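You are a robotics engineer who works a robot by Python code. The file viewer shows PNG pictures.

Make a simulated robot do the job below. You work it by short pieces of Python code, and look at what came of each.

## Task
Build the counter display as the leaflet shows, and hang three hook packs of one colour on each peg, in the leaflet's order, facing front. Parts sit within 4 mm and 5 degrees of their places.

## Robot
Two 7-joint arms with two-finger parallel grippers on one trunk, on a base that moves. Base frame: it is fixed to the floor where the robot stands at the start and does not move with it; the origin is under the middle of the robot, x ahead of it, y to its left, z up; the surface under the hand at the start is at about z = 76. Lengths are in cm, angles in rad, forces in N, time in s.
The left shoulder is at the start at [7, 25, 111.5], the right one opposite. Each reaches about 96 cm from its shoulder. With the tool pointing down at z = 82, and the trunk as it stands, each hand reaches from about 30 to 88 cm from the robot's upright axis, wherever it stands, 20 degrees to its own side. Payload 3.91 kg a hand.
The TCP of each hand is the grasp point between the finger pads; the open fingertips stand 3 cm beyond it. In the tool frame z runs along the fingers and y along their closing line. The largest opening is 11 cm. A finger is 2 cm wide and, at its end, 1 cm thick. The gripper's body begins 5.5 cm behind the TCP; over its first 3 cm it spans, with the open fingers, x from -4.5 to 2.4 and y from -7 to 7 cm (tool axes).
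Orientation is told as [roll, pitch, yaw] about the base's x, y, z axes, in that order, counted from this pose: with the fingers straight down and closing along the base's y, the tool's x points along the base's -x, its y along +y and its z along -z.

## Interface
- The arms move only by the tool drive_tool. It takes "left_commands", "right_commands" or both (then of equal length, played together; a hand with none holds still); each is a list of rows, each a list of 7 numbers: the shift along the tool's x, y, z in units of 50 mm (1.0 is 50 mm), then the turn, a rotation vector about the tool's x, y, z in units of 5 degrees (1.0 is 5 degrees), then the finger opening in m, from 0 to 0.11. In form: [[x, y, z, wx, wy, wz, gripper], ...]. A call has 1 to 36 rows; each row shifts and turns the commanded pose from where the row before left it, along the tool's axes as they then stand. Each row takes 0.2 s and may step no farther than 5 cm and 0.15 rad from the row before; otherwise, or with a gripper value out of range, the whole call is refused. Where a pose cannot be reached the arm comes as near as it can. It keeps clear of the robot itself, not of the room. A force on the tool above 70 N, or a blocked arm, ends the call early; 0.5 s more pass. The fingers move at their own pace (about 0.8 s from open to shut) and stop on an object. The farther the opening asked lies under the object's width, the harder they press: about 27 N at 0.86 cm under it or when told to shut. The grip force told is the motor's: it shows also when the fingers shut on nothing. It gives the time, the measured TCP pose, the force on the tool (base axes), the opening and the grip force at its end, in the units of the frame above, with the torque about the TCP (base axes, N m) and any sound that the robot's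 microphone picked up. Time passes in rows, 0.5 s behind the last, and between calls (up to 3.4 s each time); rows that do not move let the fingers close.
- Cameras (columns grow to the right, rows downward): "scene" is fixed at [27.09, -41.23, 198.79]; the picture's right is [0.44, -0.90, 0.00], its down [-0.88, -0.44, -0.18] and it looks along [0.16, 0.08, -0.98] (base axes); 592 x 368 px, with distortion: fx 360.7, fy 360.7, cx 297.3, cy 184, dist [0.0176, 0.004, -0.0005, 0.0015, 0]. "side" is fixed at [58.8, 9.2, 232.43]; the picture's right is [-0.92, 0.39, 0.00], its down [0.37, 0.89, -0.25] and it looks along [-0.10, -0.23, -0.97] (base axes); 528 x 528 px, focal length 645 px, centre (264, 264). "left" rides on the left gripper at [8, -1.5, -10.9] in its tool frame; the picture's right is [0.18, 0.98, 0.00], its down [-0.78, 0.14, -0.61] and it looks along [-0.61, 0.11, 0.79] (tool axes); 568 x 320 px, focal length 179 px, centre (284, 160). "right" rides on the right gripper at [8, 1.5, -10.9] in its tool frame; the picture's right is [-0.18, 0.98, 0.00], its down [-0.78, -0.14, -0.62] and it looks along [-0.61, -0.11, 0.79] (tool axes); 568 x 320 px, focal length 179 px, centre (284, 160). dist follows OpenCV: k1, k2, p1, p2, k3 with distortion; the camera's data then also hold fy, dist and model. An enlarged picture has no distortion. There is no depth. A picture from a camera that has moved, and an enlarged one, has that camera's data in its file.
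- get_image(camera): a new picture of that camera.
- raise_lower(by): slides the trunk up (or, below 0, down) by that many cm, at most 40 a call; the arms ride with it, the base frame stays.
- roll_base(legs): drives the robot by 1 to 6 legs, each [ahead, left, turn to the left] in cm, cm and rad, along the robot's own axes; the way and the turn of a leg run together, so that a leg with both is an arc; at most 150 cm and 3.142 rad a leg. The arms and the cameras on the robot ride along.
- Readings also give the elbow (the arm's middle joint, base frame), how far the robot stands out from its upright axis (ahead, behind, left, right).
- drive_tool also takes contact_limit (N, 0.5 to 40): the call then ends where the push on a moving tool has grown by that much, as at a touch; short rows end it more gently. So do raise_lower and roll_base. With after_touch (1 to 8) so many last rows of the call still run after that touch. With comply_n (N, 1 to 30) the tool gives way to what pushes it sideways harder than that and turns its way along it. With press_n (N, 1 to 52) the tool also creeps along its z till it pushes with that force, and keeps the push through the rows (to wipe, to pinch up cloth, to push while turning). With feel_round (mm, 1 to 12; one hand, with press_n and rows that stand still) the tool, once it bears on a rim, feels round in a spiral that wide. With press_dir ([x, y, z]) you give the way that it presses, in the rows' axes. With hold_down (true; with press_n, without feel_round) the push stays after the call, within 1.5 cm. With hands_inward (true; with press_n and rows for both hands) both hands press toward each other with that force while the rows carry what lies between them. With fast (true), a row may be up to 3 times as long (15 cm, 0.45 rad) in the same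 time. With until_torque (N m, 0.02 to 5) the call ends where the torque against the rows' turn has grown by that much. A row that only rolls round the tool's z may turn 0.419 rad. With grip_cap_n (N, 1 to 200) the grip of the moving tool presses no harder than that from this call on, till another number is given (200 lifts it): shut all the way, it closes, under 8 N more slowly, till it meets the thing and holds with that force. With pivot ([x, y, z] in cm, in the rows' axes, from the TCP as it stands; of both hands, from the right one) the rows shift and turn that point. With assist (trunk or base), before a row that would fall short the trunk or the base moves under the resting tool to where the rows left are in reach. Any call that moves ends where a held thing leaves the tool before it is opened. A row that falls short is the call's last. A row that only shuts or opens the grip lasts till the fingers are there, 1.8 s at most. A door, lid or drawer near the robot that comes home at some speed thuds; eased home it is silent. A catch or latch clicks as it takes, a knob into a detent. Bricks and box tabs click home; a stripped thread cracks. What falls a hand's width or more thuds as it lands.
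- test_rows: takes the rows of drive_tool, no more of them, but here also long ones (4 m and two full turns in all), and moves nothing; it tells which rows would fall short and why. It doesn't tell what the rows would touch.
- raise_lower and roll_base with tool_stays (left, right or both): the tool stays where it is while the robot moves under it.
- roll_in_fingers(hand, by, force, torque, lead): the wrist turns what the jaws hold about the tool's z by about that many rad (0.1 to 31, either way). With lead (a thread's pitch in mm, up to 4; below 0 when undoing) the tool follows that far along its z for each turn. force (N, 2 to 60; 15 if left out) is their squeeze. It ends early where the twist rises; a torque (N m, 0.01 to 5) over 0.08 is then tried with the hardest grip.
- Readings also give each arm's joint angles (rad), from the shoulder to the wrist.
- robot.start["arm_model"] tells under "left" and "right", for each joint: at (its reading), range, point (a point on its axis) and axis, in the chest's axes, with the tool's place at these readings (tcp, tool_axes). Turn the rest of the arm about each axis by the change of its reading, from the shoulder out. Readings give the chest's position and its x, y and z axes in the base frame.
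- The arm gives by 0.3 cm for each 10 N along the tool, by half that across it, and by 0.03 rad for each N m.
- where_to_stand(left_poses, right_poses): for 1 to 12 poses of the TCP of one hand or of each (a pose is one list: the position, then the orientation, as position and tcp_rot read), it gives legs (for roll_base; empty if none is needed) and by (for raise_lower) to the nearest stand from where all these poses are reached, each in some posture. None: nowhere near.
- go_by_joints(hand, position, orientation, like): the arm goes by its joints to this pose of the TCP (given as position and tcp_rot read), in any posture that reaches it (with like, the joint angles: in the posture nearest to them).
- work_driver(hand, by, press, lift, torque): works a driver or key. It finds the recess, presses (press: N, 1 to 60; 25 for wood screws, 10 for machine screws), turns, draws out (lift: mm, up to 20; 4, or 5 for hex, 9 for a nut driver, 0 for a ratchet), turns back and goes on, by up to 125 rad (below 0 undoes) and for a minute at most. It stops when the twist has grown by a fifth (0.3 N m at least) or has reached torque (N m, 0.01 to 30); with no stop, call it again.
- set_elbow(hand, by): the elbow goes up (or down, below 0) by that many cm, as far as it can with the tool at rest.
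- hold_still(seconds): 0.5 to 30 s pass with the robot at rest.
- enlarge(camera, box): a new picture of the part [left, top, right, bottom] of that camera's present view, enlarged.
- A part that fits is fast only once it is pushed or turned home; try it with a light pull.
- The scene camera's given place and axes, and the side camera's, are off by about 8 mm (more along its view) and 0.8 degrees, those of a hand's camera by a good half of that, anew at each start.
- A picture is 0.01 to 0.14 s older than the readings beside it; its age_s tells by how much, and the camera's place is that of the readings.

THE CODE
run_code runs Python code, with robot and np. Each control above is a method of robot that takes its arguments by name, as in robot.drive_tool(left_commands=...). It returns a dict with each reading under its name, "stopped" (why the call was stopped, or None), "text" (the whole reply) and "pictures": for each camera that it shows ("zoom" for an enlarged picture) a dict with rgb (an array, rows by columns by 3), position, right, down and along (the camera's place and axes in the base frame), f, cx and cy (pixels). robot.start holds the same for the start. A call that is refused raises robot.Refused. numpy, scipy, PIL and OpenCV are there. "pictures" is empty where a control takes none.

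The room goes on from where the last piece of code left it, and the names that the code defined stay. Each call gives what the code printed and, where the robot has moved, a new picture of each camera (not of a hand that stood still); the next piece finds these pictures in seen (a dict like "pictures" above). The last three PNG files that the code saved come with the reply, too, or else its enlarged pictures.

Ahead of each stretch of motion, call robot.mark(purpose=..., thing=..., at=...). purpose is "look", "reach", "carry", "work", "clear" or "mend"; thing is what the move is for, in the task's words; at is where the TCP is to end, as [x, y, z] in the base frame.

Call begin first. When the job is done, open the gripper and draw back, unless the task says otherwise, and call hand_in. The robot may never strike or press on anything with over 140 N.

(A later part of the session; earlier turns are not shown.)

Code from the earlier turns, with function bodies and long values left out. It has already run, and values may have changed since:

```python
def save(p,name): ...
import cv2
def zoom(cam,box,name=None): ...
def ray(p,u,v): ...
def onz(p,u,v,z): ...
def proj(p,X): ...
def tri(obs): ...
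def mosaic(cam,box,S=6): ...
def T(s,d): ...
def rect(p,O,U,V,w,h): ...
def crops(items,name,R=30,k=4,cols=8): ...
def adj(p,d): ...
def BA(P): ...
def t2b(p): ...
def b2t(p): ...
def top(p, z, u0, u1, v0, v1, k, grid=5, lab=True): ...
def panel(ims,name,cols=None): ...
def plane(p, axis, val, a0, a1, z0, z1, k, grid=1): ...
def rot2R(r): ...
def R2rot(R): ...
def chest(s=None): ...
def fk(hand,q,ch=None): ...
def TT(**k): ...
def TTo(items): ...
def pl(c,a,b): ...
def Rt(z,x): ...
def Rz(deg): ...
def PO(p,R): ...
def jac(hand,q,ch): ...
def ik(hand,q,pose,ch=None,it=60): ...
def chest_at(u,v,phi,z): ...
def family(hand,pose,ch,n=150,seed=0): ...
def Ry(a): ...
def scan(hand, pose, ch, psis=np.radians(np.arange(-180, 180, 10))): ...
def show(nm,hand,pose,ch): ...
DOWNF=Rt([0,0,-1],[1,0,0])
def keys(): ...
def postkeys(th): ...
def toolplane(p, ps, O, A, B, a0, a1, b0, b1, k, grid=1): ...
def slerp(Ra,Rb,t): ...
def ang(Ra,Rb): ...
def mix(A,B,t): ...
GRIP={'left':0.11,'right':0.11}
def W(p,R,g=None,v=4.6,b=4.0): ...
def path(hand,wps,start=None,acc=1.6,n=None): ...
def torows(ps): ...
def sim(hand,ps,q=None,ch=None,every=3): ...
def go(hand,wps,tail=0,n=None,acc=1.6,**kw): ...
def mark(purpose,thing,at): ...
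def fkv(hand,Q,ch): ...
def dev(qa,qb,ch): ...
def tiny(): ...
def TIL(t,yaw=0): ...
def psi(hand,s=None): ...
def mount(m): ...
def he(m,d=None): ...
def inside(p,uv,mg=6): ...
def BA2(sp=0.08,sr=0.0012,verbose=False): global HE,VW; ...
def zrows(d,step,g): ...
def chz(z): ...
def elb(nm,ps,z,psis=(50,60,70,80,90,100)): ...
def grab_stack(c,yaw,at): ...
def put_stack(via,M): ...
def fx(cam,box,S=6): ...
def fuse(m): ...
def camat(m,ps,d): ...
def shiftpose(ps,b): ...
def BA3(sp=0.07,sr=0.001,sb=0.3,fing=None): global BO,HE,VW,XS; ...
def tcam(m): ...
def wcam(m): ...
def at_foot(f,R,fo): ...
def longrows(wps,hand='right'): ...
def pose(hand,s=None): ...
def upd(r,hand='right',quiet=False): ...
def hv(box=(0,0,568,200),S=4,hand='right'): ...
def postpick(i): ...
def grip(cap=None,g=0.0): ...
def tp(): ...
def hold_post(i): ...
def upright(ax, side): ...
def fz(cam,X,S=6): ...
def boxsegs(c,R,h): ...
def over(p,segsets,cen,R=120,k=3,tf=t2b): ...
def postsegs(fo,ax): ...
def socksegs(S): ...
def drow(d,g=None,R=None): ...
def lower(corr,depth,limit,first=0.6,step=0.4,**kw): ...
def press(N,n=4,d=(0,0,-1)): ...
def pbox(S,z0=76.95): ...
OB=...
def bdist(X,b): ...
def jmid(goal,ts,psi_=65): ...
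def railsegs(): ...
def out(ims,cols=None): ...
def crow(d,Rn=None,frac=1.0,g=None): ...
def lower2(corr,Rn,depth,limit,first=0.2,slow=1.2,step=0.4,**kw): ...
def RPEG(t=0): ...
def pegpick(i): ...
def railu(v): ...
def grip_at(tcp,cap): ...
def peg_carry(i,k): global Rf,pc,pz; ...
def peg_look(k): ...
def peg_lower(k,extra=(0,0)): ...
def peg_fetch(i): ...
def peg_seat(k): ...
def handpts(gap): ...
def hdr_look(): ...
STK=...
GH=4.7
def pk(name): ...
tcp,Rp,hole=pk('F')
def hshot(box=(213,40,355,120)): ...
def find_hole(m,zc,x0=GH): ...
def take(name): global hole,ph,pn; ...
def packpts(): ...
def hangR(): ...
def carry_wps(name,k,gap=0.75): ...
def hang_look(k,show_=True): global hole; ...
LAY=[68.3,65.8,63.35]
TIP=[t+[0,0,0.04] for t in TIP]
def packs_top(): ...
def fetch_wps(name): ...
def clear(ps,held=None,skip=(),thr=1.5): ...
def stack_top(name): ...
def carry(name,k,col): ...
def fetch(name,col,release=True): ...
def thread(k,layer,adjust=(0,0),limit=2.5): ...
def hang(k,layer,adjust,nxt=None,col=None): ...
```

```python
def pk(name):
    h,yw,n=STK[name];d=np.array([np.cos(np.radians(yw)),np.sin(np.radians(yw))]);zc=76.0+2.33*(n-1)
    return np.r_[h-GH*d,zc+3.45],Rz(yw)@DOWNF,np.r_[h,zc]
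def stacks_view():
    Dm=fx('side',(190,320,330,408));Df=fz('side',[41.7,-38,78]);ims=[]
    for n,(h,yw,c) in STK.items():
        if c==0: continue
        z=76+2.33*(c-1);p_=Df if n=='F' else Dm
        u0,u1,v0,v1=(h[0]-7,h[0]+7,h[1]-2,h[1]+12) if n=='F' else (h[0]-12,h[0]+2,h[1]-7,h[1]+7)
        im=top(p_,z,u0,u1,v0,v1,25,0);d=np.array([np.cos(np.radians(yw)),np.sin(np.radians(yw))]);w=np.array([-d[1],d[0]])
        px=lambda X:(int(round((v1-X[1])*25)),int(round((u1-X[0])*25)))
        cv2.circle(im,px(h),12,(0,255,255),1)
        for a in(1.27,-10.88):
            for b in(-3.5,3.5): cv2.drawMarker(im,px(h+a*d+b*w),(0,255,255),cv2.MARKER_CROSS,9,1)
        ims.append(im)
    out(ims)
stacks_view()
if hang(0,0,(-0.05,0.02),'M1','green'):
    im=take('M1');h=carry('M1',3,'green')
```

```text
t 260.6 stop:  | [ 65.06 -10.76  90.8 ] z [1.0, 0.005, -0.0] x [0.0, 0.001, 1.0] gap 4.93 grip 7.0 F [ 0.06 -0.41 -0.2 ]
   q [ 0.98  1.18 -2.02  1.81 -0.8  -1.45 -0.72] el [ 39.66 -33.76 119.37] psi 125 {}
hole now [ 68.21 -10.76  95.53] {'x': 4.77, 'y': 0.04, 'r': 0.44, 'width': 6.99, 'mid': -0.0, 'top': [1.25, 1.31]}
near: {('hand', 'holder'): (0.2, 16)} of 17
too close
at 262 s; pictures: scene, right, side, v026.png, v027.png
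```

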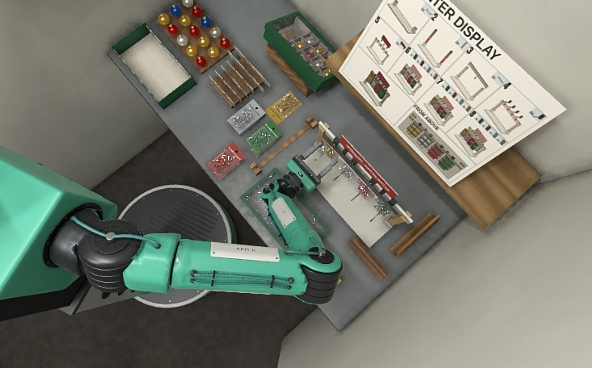

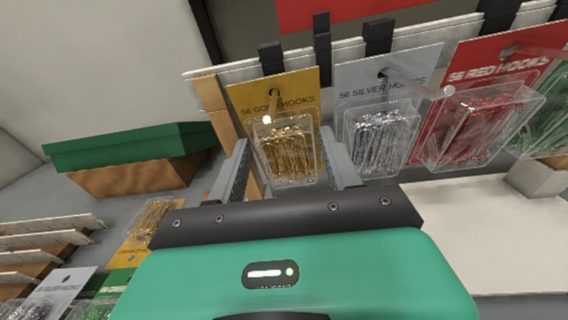

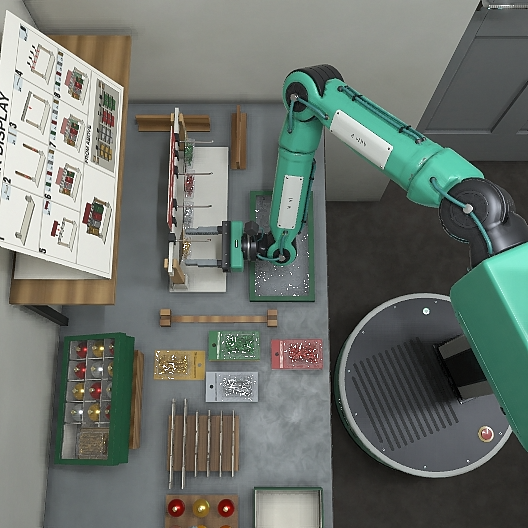

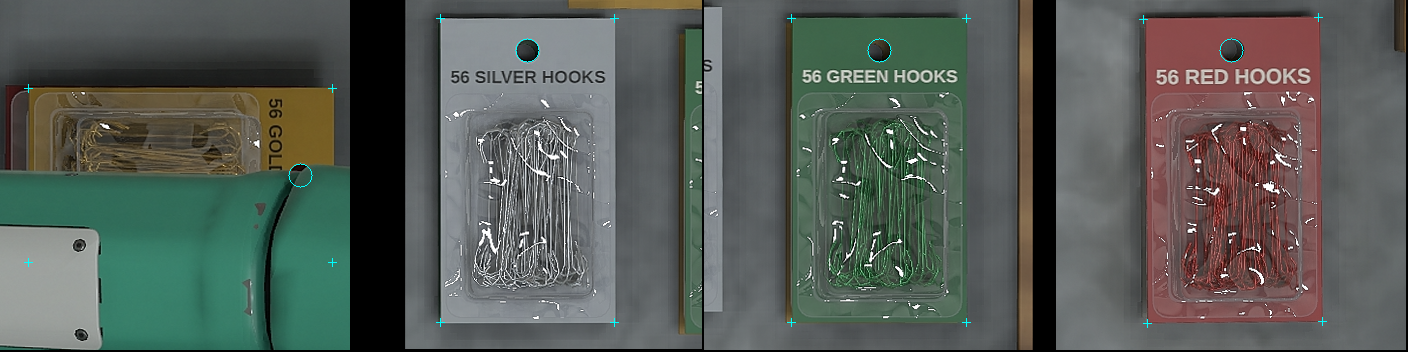

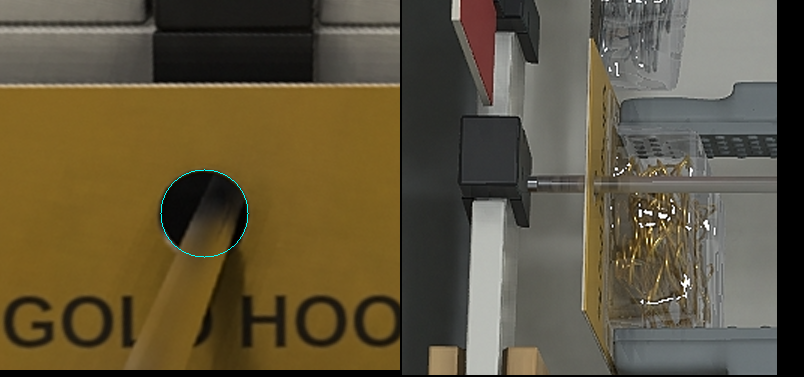

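```python
print(OB)
print(STK)
print(tp())
```

```text
{'table': (34, 100, -56, 74, 60, 75.95), 'shelf': (79.4, 100, -54, 6.3, 107, 137), 'wall': (-50, 100, -70, -55.7, 0, 200), 'lid': (37.6, 53.7, -29.5, -0.7, 75, 78.2), 'base': (59.4, 73.5, -42.2, -3.2, 75, 76.95), 'ls': (68.8, 72.25, -6.75, -3.9, 75, 81.45), 'rs': (68.7, 72.15, -41.75, -38.85, 75, 81.45), 'rpost': (69.1, 71.7, -41.35, -39.3, 75, 96.9), 'd': (36, 48.4, 8.7, 15.9, 75, 80.61), 'M1': (51.3, 63.6, 6.6, 13.7, 75, 80.61), 'M2': (51.6, 63.9, 16.3, 23.4, 75, 80.61), 'F': (38, 45.2, -44.3, -31.8, 75, 80.61), 'div': (55.8, 72.5, 25.1, 43, 75, 80.7), 'pegs': (54.3, 58.2, -52, -36, 75, 81.05), 'gift': (79, 99.5, 6, 38, 75, 92), 'box': (37, 53, 42.5, 70, 75, 81.5), 'lpost': (69.2, 71.8, -6.6, -4.4, 75, 97.05), 'rail': (70.0, 70.85, -42.5, -3.1, 93.4, 97.3), 'peg0': (61.8, 70, -11.17, -10.67, 95.1, 96.3), 'peg1': (61.8, 70, -19.19, -18.69, 95.1, 96.3), 'peg2': (61.8, 70, -27.08, -26.58, 95.1, 96.3), 'peg3': (61.8, 70, -35.05, -34.55, 95.1, 96.3), 'clips': (69.7, 71.2, -35.7, -9.9, 94.4, 98.3), 'header': (70.2, 70.7, -34, -11.8, 98, 105.2), 'holder': (46.8, 75.3, 1.0, 5.8, 75, 78.8), 'pack3': (65.9, 71, -38.4, -31.2, 84, 96.6), 'pack2': (65.89999999999999, 71, np.float64(-30.400000000000002), np.float64(-23.2), 84, 96.6), 'pack1': (65.9, 71, -22.5, -15.3, 84, 96.6), 'pack0': (65.89999999999999, 71, np.float64(-14.5), np.float64(-7.300000000000001), 84, 96.6)}
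{'F': [array([ 41.73, -42.57]), -90, 2], 'M2': [array([62.48, 19.92]), 0, 2], 'M1': [array([62.03, 10.12]), 0, 2], 'd': [array([46.97, 12.32]), 0.7, 2]}
(array([ 65.13, -10.92,  90.84]), array([[ 0.,  0.,  1.],
       [ 0., -1.,  0.],
       [ 1.,  0., -0.]]))
at 262 s; pictures: none, as the robot has not moved
```

```python
del OB['holder']
OB['holderA']=(46.8,49.7,1.0,5.8,75,78.8)
OB['holderB']=(72.3,75.4,1.0,5.8,75,78.8)
OB['holderC']=(46.8,75.3,2.1,4.8,75,77.7)
wps,tcp=fetch_wps('M1');ps=path('right',wps)
print(clear(ps[3:],skip=('M1','table')))
```

```text
near: {} of 17
9
at 262 s; pictures: none, as the robot has not moved
```

```python
if fetch('M1','green',release=False):
    im=take('M1'); h=carry('M1',3,'green')
```

```text
near: {} of 17
t 266.3 stop:  | [57.37 10.3  81.49] z [0.0, -0.003, -1.0] x [1.0, 0.002, 0.0] gap 6.35 grip 0.2 F [-0.51  0.44  0.9 ]
   q [ 1.17  0.82 -1.8   1.67  1.2  -1.1  -1.78] el [ 48.42 -21.54 117.94] psi 100 {}
   rows 20 err [ 0.04  0.18 -0.29] 0.004
t 267.6 stop:  | [57.38 10.29 81.5 ] z [-0.001, -0.005, -1.0] x [1.0, 0.001, -0.001] gap 4.97 grip 7.8 F [0.19 0.04 0.46]
   q [ 1.17  0.82 -1.8   1.67  1.21 -1.1  -1.78] el [ 48.42 -21.54 117.94] psi 100 {}
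expected [4.65 0.16 3.17] {'x': 4.67, 'y': 0.04, 'r': 0.43, 'width': 6.99, 'mid': -0.0, 'top': [1.3, 1.31]}
near: {} of 18
t 271.4 stop:  | [ 57.94 -34.89  91.27] z [1.0, -0.002, 0.001] x [-0.001, -0.003, 1.0] gap 4.92 grip 7.9 F [ 0.94  0.61 -0.2 ]
   q [ 0.79  1.54 -2.07  1.68 -1.12 -1.36 -0.24] el [ 29.74 -41.96 126.8 ] psi 155 {}
   rows 18 err [-0.08 -0.16 -0.1 ] 0.004
{'x': 4.62, 'y': 0.03, 'r': 0.44, 'width': 6.96, 'mid': 0.01, 'top': [1.36, 1.32]} hole [ 61.11 -34.94  95.89] tip-hole [0.83 0.17 0.15]
at 271 s; pictures: scene, right, side, v028.png
```

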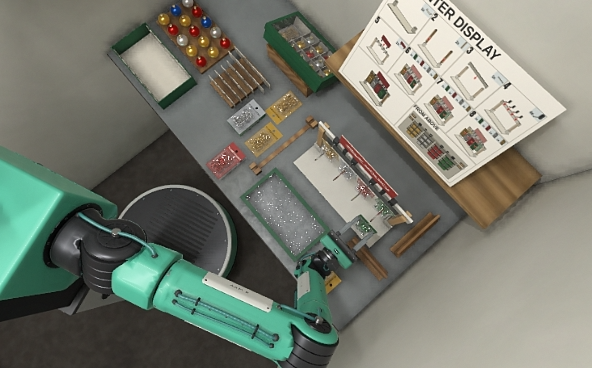

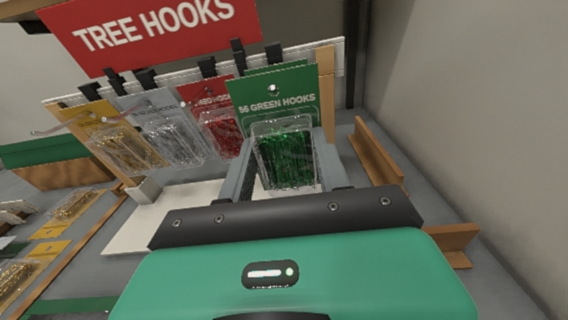

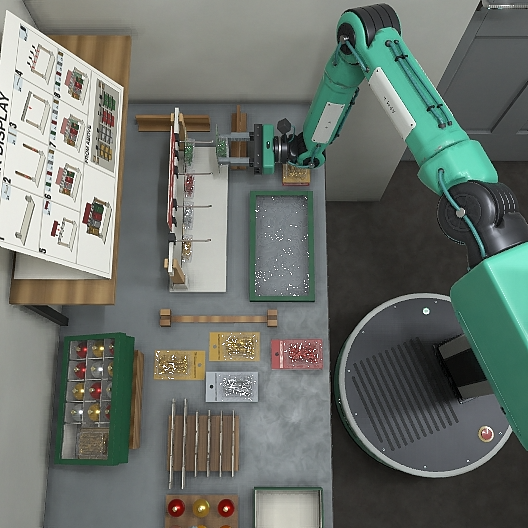

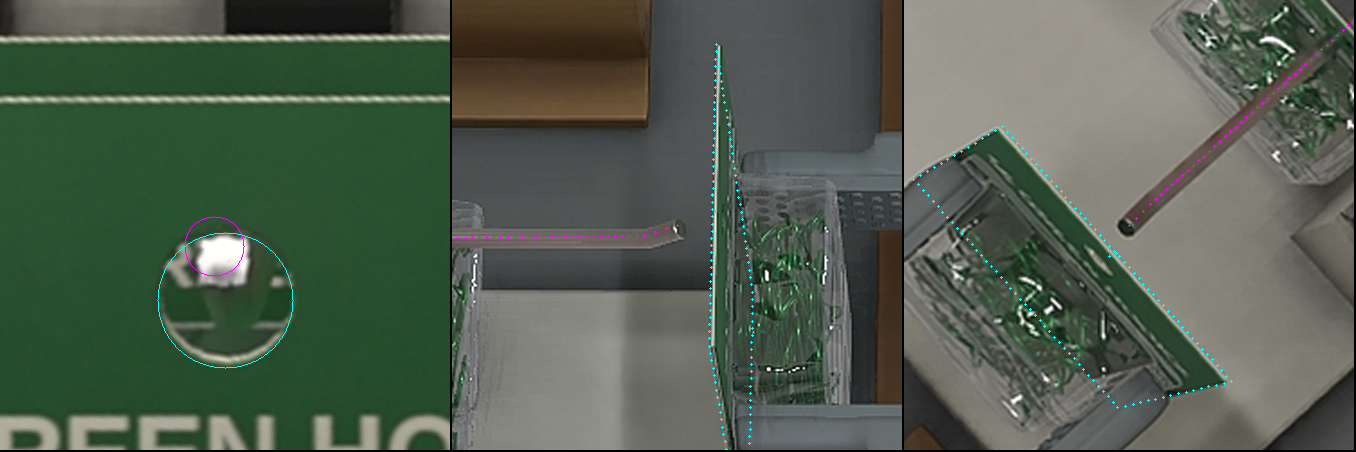

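```python
if hang(3,1,(-0.07,0.0),'d','red'):
    im=take('d'); h=carry('d',2,'red')
```

```text
t 274.5 stop:  | [ 62.63 -34.85  90.81] z [1.0, -0.003, 0.001] x [-0.001, -0.004, 1.0] gap 4.92 grip 7.5 F [ 0.58 -0.08 -1.3 ]
   q [ 0.81  1.47 -2.02  1.57 -1.09 -1.28 -0.22] el [ 31.9  -40.87 125.44] psi 151 {}
hole now [ 65.8  -34.9   95.43] {'x': 4.67, 'y': 0.02, 'r': 0.46, 'width': 6.97, 'mid': 0.02, 'top': [1.31, 1.32]}
near: {} of 16
t 280.1 stop:  | [42.07 12.26 81.61] z [0.004, -0.002, -1.0] x [1.0, 0.013, 0.004] gap 6.35 grip 0.1 F [ 1.06 -0.21 -0.2 ]
   q [ 0.97  0.82 -1.73  2.02  0.91 -1.25 -1.41] el [ 45.81 -22.23 113.43] psi 90 {}
   rows 19 err [-0.2  -0.01 -0.17] 0.005
t 281.5 stop:  | [42.01 12.22 81.64] z [-0.001, -0.002, -1.0] x [1.0, 0.014, -0.001] gap 4.96 grip 7.9 F [-0.09  0.06 -0.1 ]
   q [ 0.97  0.82 -1.73  2.02  0.91 -1.25 -1.42] el [ 45.77 -22.09 113.68] psi 90 {}
expected [ 4.97 -0.04  3.3 ] {'x': 4.94, 'y': 0.05, 'r': 0.43, 'width': 7.0, 'mid': -0.01, 'top': [1.29, 1.3]}
near: {} of 18
t 285.3 stop:  | [ 57.97 -26.62  91.29] z [1.0, 0.0, 0.001] x [-0.001, -0.002, 1.0] gap 4.96 grip 7.7 F [-0.06 -0.89  0.5 ]
   q [ 0.77  1.46 -2.    1.81 -1.04 -1.42 -0.44] el [ 31.82 -40.93 125.02] psi 148 {}
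   rows 18 err [0.08 0.13 0.19] 0.003
{'x': 4.94, 'y': 0.0, 'r': 0.43, 'width': 7.13, 'mid': 0.12, 'top': [1.27, 1.31]} hole [ 61.27 -26.63  96.24] tip-hole [ 0.68 -0.17 -0.2 ]
at 285 s; pictures: scene, right, side, v029.png, v030.png
```

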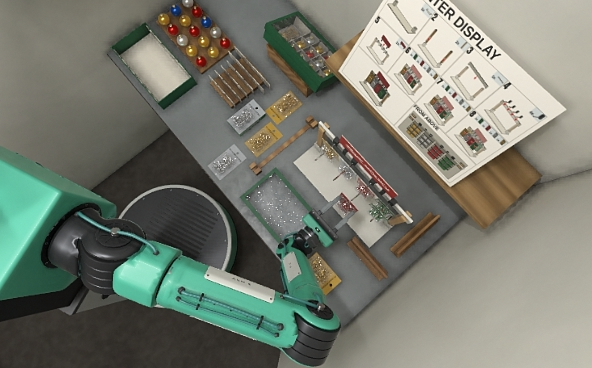

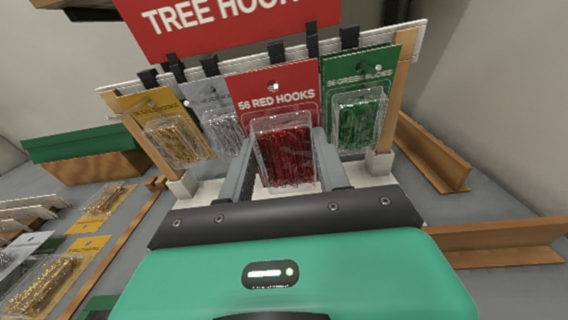

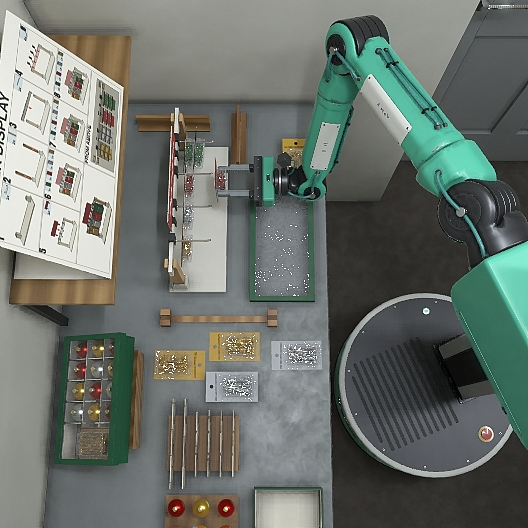

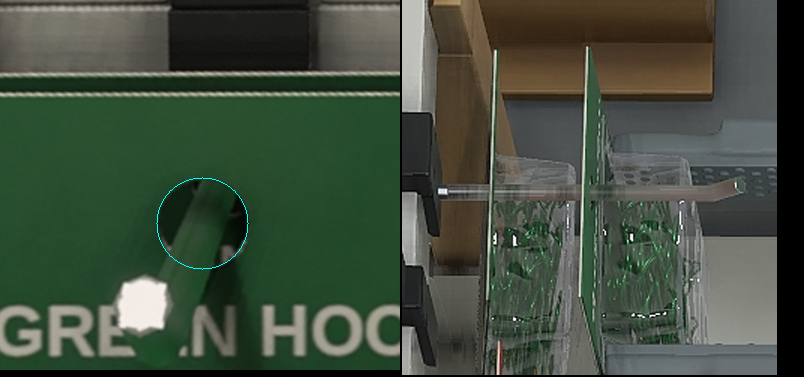

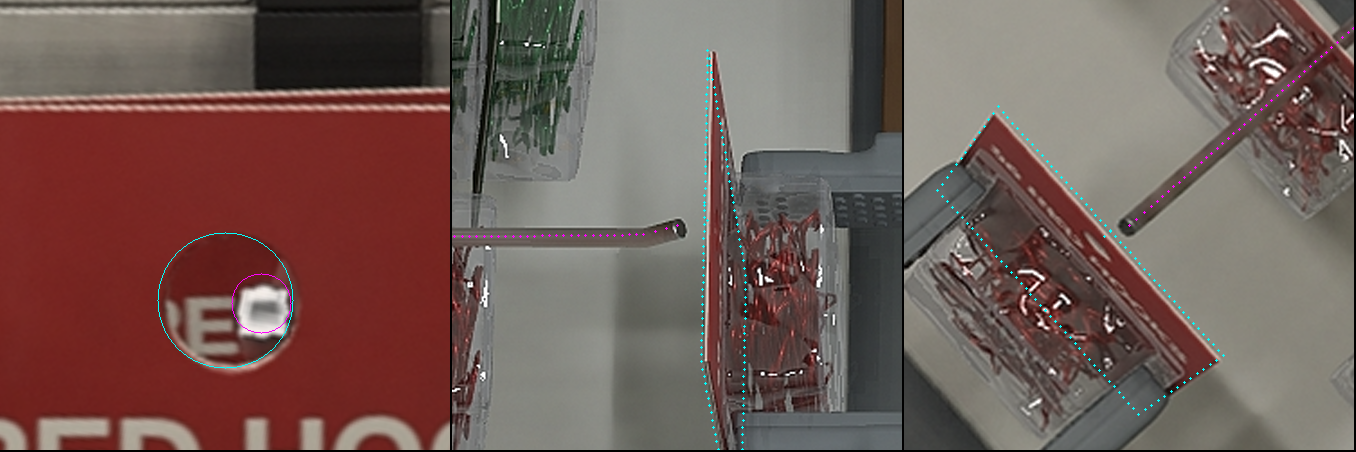

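```python
if hang(2,1,(0.0,0.05),'M2','silver'):
    im=take('M2'); h=carry('M2',1,'silver')
```

```text
t 288.3 stop:  | [ 62.54 -26.86  90.58] z [1.0, 0.001, 0.0] x [-0.0, -0.001, 1.0] gap 4.96 grip 7.5 F [-0.21  0.24 -0.7 ]
   q [ 0.8   1.42 -1.95  1.7  -1.01 -1.33 -0.42] el [ 33.14 -39.97 124.  ] psi 143 {}
hole now [ 65.84 -26.87  95.52] {'x': 4.96, 'y': 0.05, 'r': 0.43, 'width': 6.98, 'mid': 0.0, 'top': [1.25, 1.29]}
near: {('hand', 'div'): (1.0, 15)} of 16
t 294.4 stop:  | [57.85 19.72 81.58] z [0.007, -0.002, -1.0] x [1.0, 0.002, 0.007] gap 6.35 grip 0.0 F [ 0.48 -0.88  0.3 ]
   q [ 1.09  0.61 -1.64  1.53  1.16 -1.22 -1.75] el [ 49.16 -13.7  114.09] psi 89 {}
   rows 19 err [ 0.07 -0.2  -0.2 ] 0.008
t 295.8 stop:  | [57.84 19.64 81.58] z [0.002, -0.001, -1.0] x [1.0, 0.001, 0.002] gap 4.94 grip 7.8 F [-0.12  0.07  0.11]
   q [ 1.1   0.61 -1.66  1.52  1.18 -1.21 -1.75] el [ 49.37 -13.89 114.48] psi 90 {}
expected [ 4.64 -0.28  3.26] {'x': 4.49, 'y': 0.05, 'r': 0.43, 'width': 7.03, 'mid': -0.0, 'top': [1.32, 1.31]}
near: {} of 18
t 300.2 stop:  | [ 57.89 -18.58  91.54] z [1.0, 0.0, 0.005] x [-0.005, -0.003, 1.0] gap 4.94 grip 7.4 F [-0.34 -1.01 -0.2 ]
   q [ 0.83  1.36 -2.01  1.92 -0.96 -1.5  -0.62] el [ 34.37 -39.09 122.35] psi 138 {}
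   rows 18 err [-0.08  0.29 -0.  ] 0.004
{'x': 4.52, 'y': 0.05, 'r': 0.44, 'width': 7.1, 'mid': 0.03, 'top': [1.3, 1.28]} hole [ 61.13 -18.64  96.08] tip-hole [ 0.84 -0.28 -0.04]
at 300 s; pictures: scene, right, side, v031.png, v032.png
```

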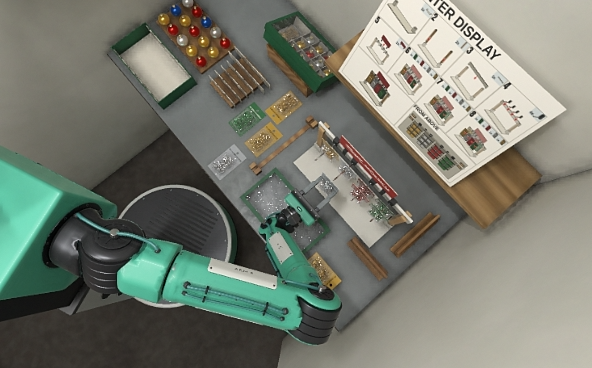

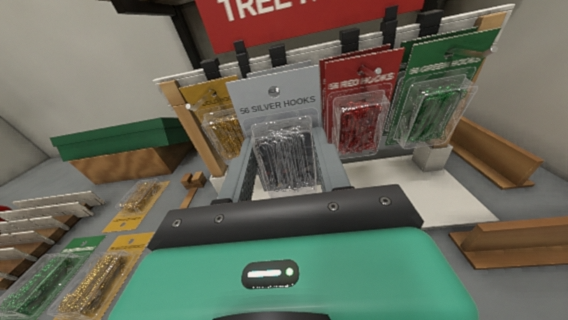

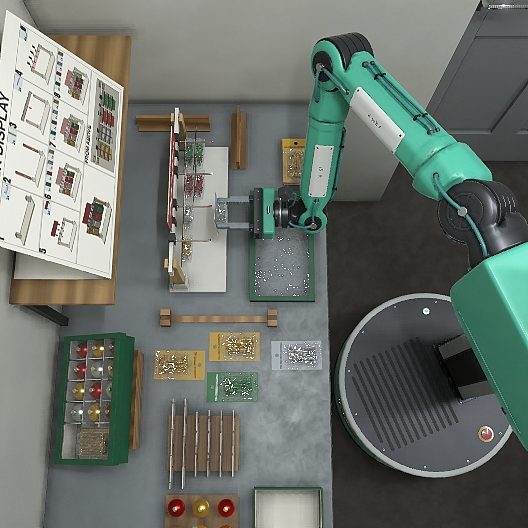

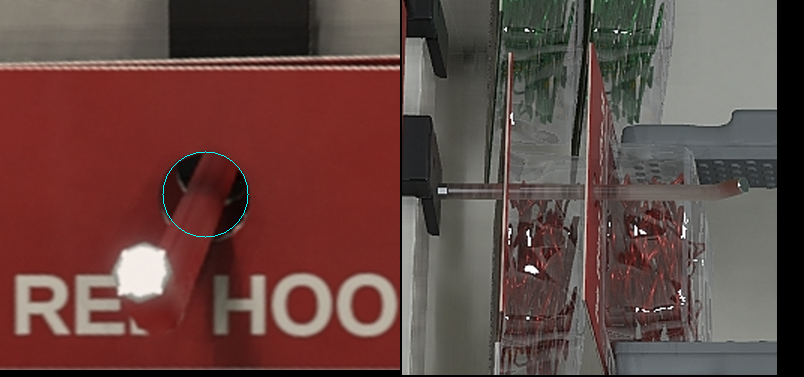

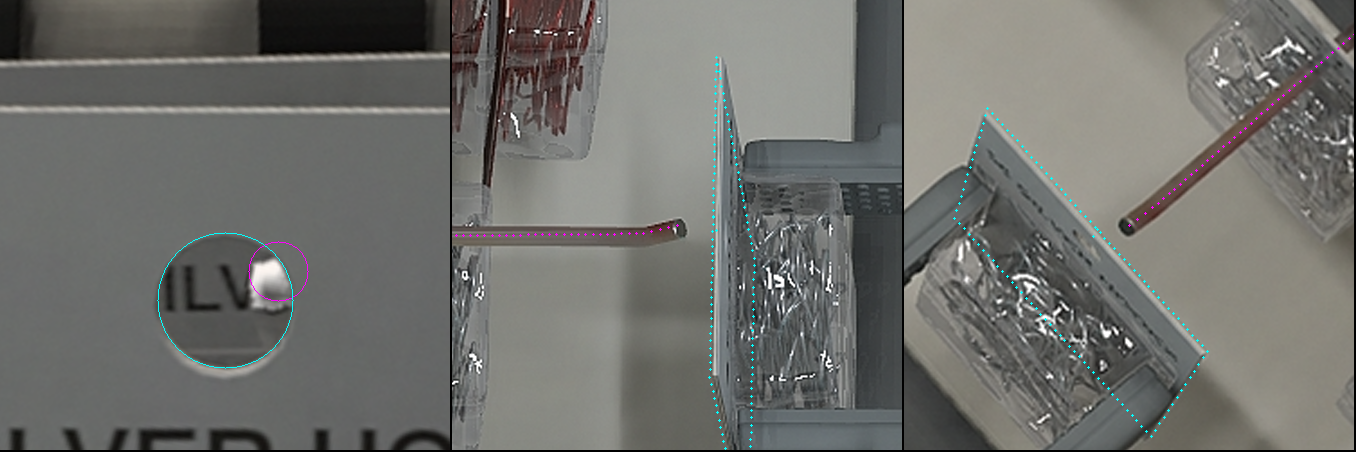

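```python
if hang(1,1,(0.07,0.0),'F','gold'):
    im=take('F'); h=carry('F',0,'gold')
```

```text
t 303.3 stop:  | [ 62.73 -18.83  90.93] z [1.0, -0.002, 0.005] x [-0.005, -0.003, 1.0] gap 4.94 grip 7.4 F [-0.2 -0.3 -1. ]
   q [ 0.86  1.33 -1.96  1.81 -0.92 -1.4  -0.59] el [ 35.27 -37.76 122.08] psi 134 {}
hole now [ 65.97 -18.9   95.47] {'x': 4.51, 'y': 0.04, 'r': 0.44, 'width': 7.01, 'mid': 0.0, 'top': [1.31, 1.3]}
near: {} of 20
t 309.3 stop:  | [ 41.73 -38.07  81.84] z [0.0, -0.004, -1.0] x [-0.001, -1.0, 0.004] gap 6.36 grip 0.1 F [ 0.14 -0.59 -0.1 ]
   q [ 0.77  1.75 -1.85  1.77  1.46 -0.5  -1.11] el [ 24.5  -43.9  133.47] psi 144 {}
   rows 23 err [-0.   -0.2   0.06] 0.004
t 310.6 stop:  | [ 41.7  -38.05  81.88] z [-0.001, -0.006, -1.0] x [-0.001, -1.0, 0.006] gap 4.93 grip 7.4 F [ 0.22 -0.09  0.05]
   q [ 0.77  1.75 -1.84  1.78  1.46 -0.5  -1.11] el [ 24.5  -43.9  133.47] psi 144 {}
expected [ 4.5  -0.04  3.57] {'x': 4.56, 'y': 0.02, 'r': 0.43, 'width': 7.03, 'mid': -0.0, 'top': [1.31, 1.31]}
near: {} of 22
t 315.2 stop:  | [ 57.78 -10.67  91.59] z [1.0, -0.002, 0.009] x [-0.009, -0.004, 1.0] gap 4.93 grip 7.4 F [ 0.19 -0.46 -0.4 ]
   q [ 0.84  1.22 -1.98  1.97 -0.89 -1.59 -0.78] el [ 37.79 -35.41 118.85] psi 127 {}
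   rows 22 err [0.09 0.21 0.13] 0.005
{'x': 4.59, 'y': 0.01, 'r': 0.44, 'width': 7.05, 'mid': -0.0, 'top': [1.23, 1.3]} hole [ 61.31 -10.71  96.21] tip-hole [ 0.67 -0.19 -0.17]
at 315 s; pictures: scene, right, side, v033.png, v034.png
```

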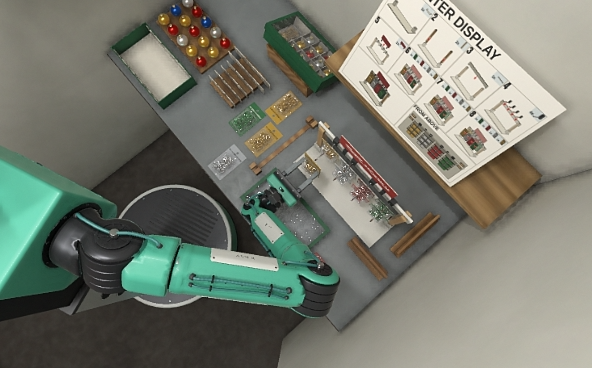

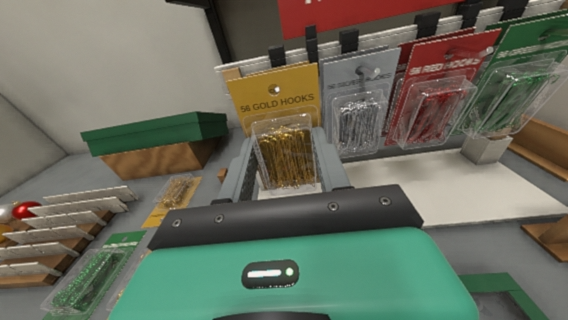

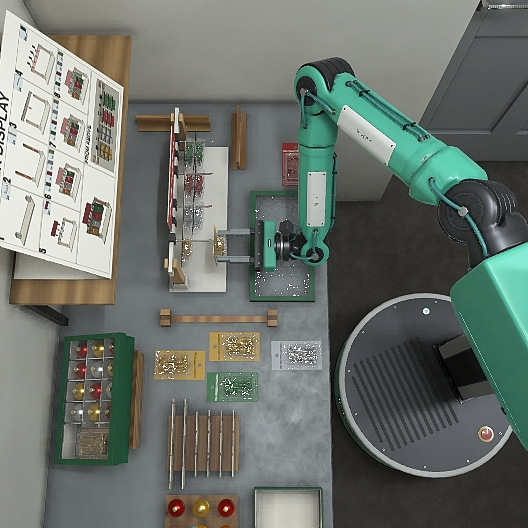

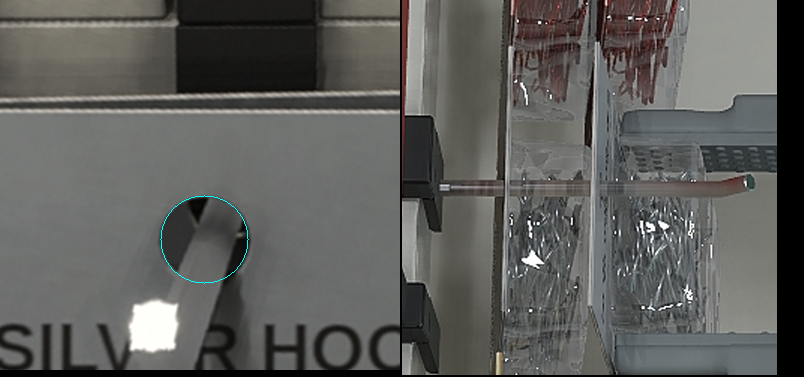

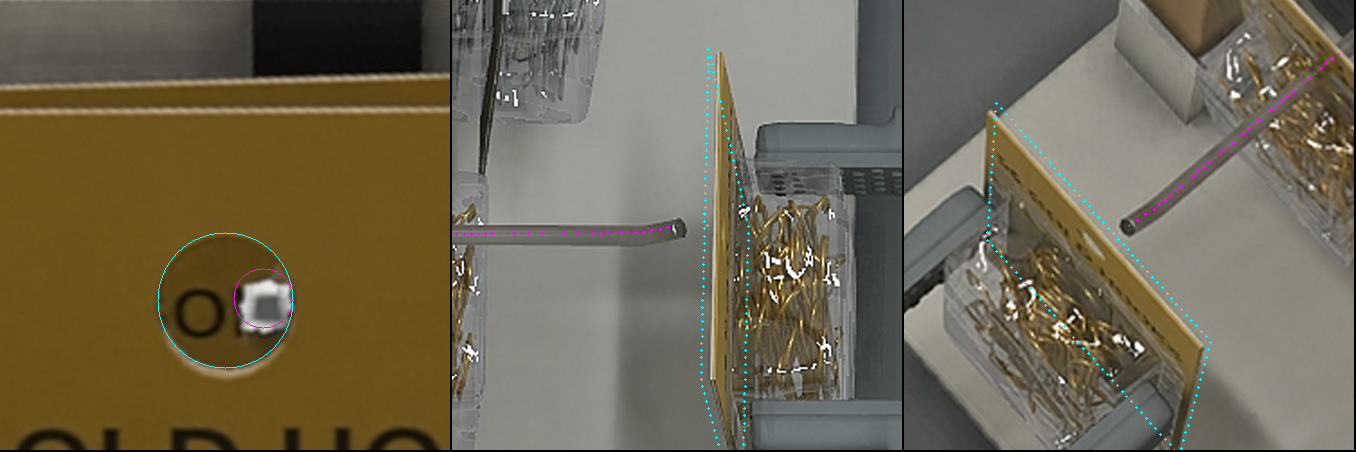

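```python
if hang(0,1,(0.02,0.02),'M2','green'):
    im=take('M2'); h=carry('M2',3,'green')
```

```text
t 318.2 stop:  | [ 62.21 -10.8   90.75] z [1.0, -0.001, 0.007] x [-0.007, -0.003, 1.0] gap 4.93 grip 6.9 F [-0.18 -0.62 -0.5 ]
   q [ 0.87  1.2  -1.93  1.86 -0.85 -1.5  -0.74] el [ 38.54 -34.72 118.68] psi 124 {}
hole now [ 65.75 -10.83  95.36] {'x': 4.6, 'y': 0.03, 'r': 0.43, 'width': 7.02, 'mid': -0.01, 'top': [1.27, 1.29]}
near: {('hand', 'div'): (0.6, 15)} of 17
t 323.6 stop:  | [57.72 20.05 79.22] z [0.003, -0.002, -1.0] x [1.0, 0.0, 0.003] gap 6.38 grip 0.1 F [-0.23 -0.75 -0.1 ]
   q [ 1.05  0.59 -1.62  1.48  1.14 -1.21 -1.76] el [ 48.56 -13.02 112.31] psi 88 {}
   rows 20 err [-0.06  0.13 -0.23] 0.004
t 326.0 stop:  | [57.73 20.08 79.13] z [0.004, -0.004, -1.0] x [1.0, 0.001, 0.004] gap 4.94 grip 7.4 F [-0.05  0.03  0.47]
   q [ 1.05  0.59 -1.62  1.48  1.14 -1.21 -1.77] el [ 48.61 -13.01 112.02] psi 88 {}
expected [4.74 0.15 3.15] {'x': 3.96, 'y': -0.18, 'r': 0.43, 'width': 6.55, 'mid': 0.0, 'top': [1.39, 1.05]}
near: {('hand', 'div'): (1.2, 1), ('held', 'div'): (1.3, 0)} of 20
t 330.5 stop:  | [ 58.08 -35.21  92.09] z [1.0, 0.001, -0.002] x [0.002, -0.0, 1.0] gap 4.94 grip 8.0 F [ 0.05 -0.63 -0.1 ]
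   q [ 0.64  1.56 -1.9   1.7  -1.13 -1.34 -0.25] el [ 29.52 -42.04 127.32] psi 155 {}
   rows 20 err [ 0.02 -0.26  0.02] 0.006
{'x': 4.77, 'y': 0.05, 'r': 0.46, 'width': 6.97, 'mid': -0.0, 'top': [1.3, 1.3]} hole [ 61.24 -35.26  96.86] tip-hole [ 0.7   0.49 -0.82]
at 331 s; pictures: scene, right, side, v035.png, v036.png
```

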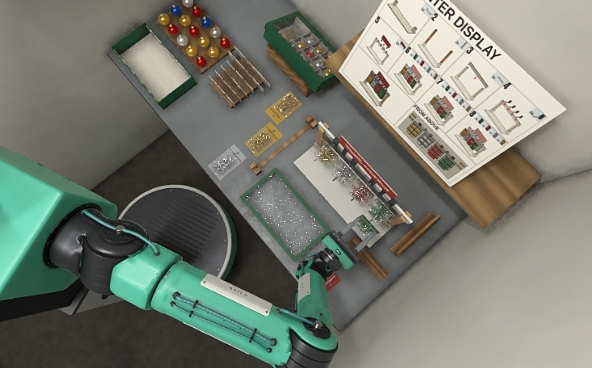

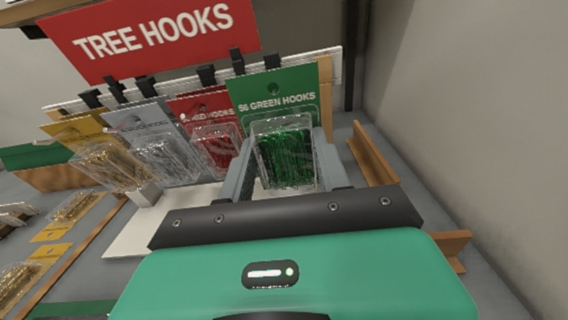

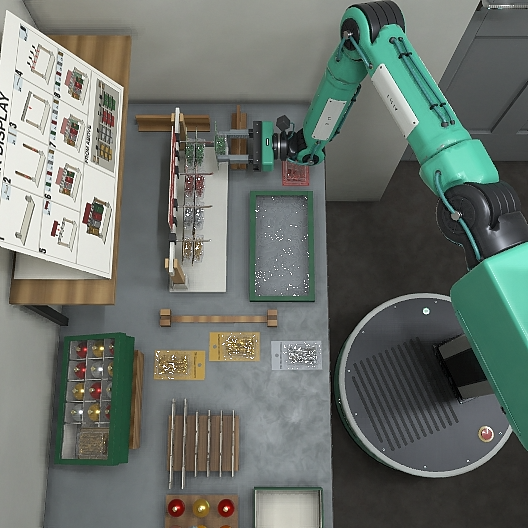

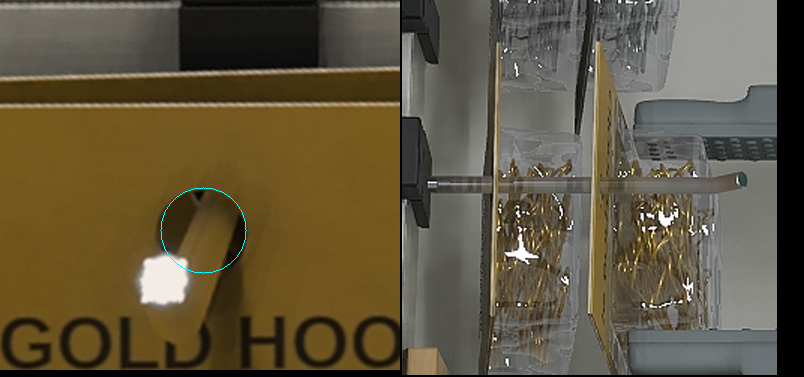

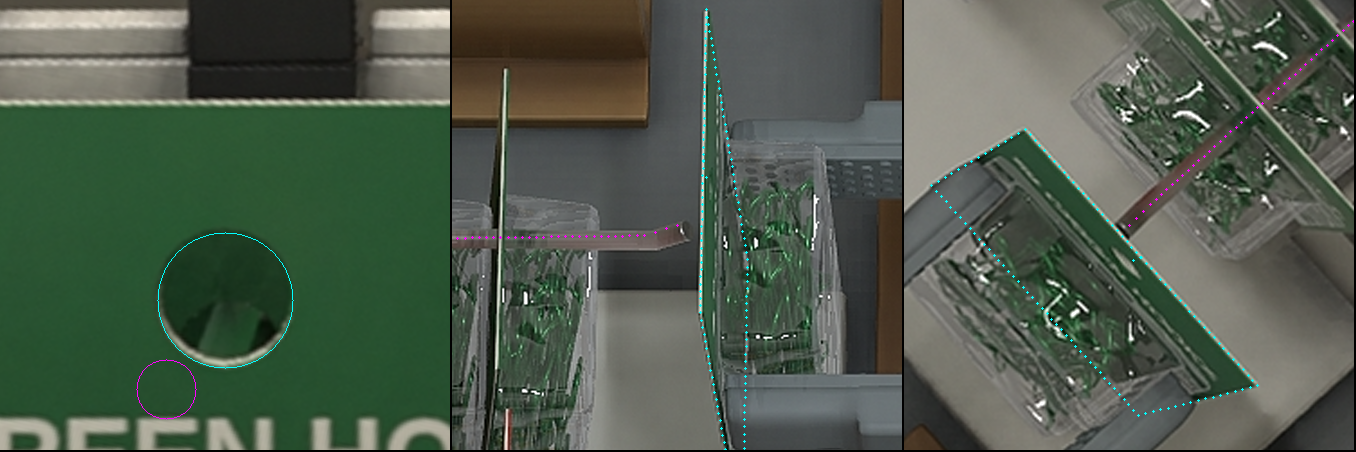

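```python
print(hole)
p,Rr=tp()
d=np.array([0.0,0.43,-0.85])
mark('carry','green hook pack',p+d)
r=upd(robot.drive_tool(right_commands=[drow(d/2)]*2))
h=hang_look(3)
```

```text
[4.77 0.05 3.15]
t 331.4 stop:  | [ 58.06 -34.81  91.34] z [1.0, -0.001, -0.002] x [0.002, 0.0, 1.0] gap 4.94 grip 7.6 F [-0.02  0.32  0.  ]
   q [ 0.63  1.54 -1.9   1.69 -1.12 -1.35 -0.25] el [ 29.7  -42.21 126.52] psi 154 {}
{'x': 4.77, 'y': 0.05, 'r': 0.46, 'width': 6.97, 'mid': -0.0, 'top': [1.34, 1.34]} hole [ 61.22 -34.86  96.11] tip-hole [ 0.72  0.09 -0.07]
at 331 s; pictures: scene, right, side, v037.png
```

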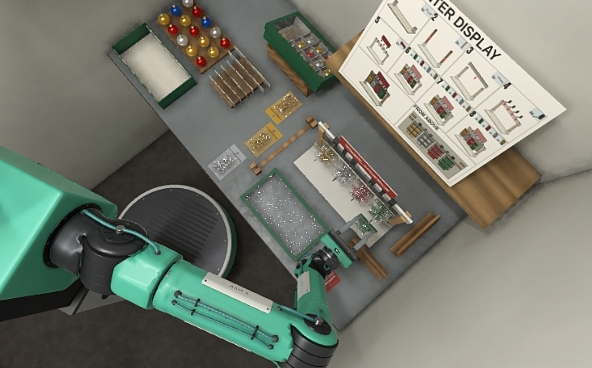

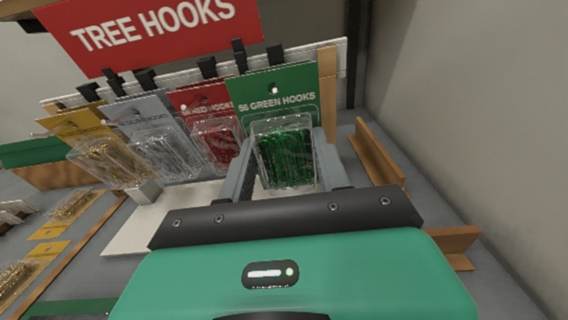

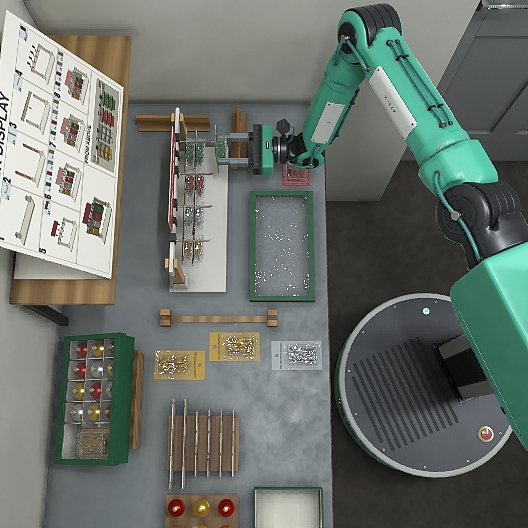

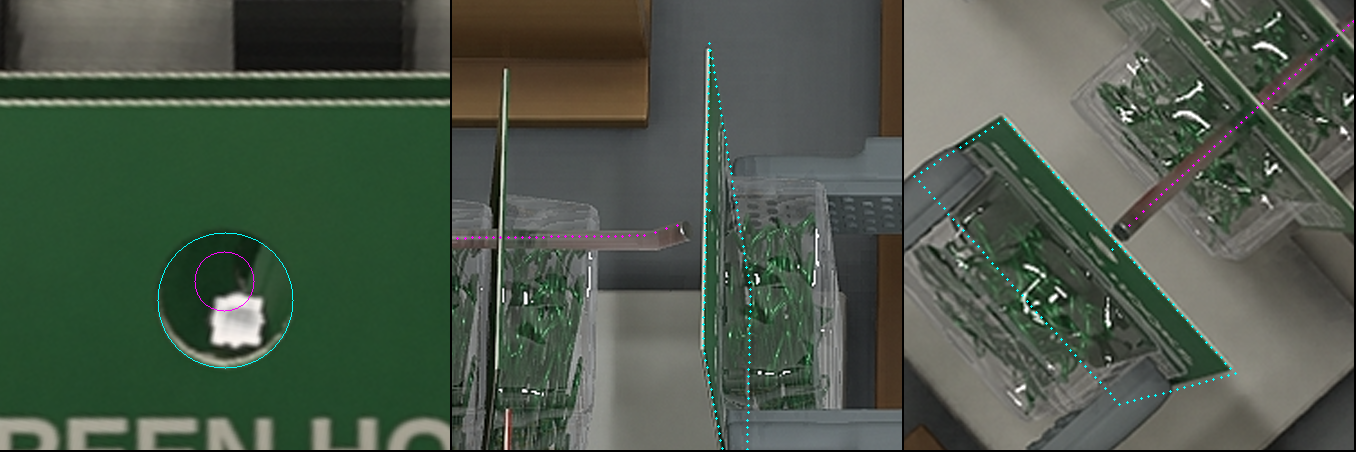

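```python
ims=[]
for cam,R_,k_ in(('side',75,3.4),('scene',62,4.1)):
    for k in range(4):
        ss=[([(TIP[k],TIP[k]+[0.75,0,-0.5]),(TIP[k]+[0.75,0,-0.5],TIP[k]+[7.7,0,-0.7])],(255,0,255))]
        ims.append(cv2.resize(over(fz(cam,TIP[k]),ss,TIP[k],R=R_,k=k_),(360,360)))
out(ims,4)
out(packs_top(),1)
print(TIP,LAY)
```

```text
[array([ 61.98, -10.9 ,  96.04]), array([ 61.97, -18.92,  96.04]), array([ 61.95, -26.8 ,  96.04]), array([ 61.94, -34.77,  96.04])] [68.3, 65.8, 63.35]
at 331 s; pictures: v038.png, v039.png
```

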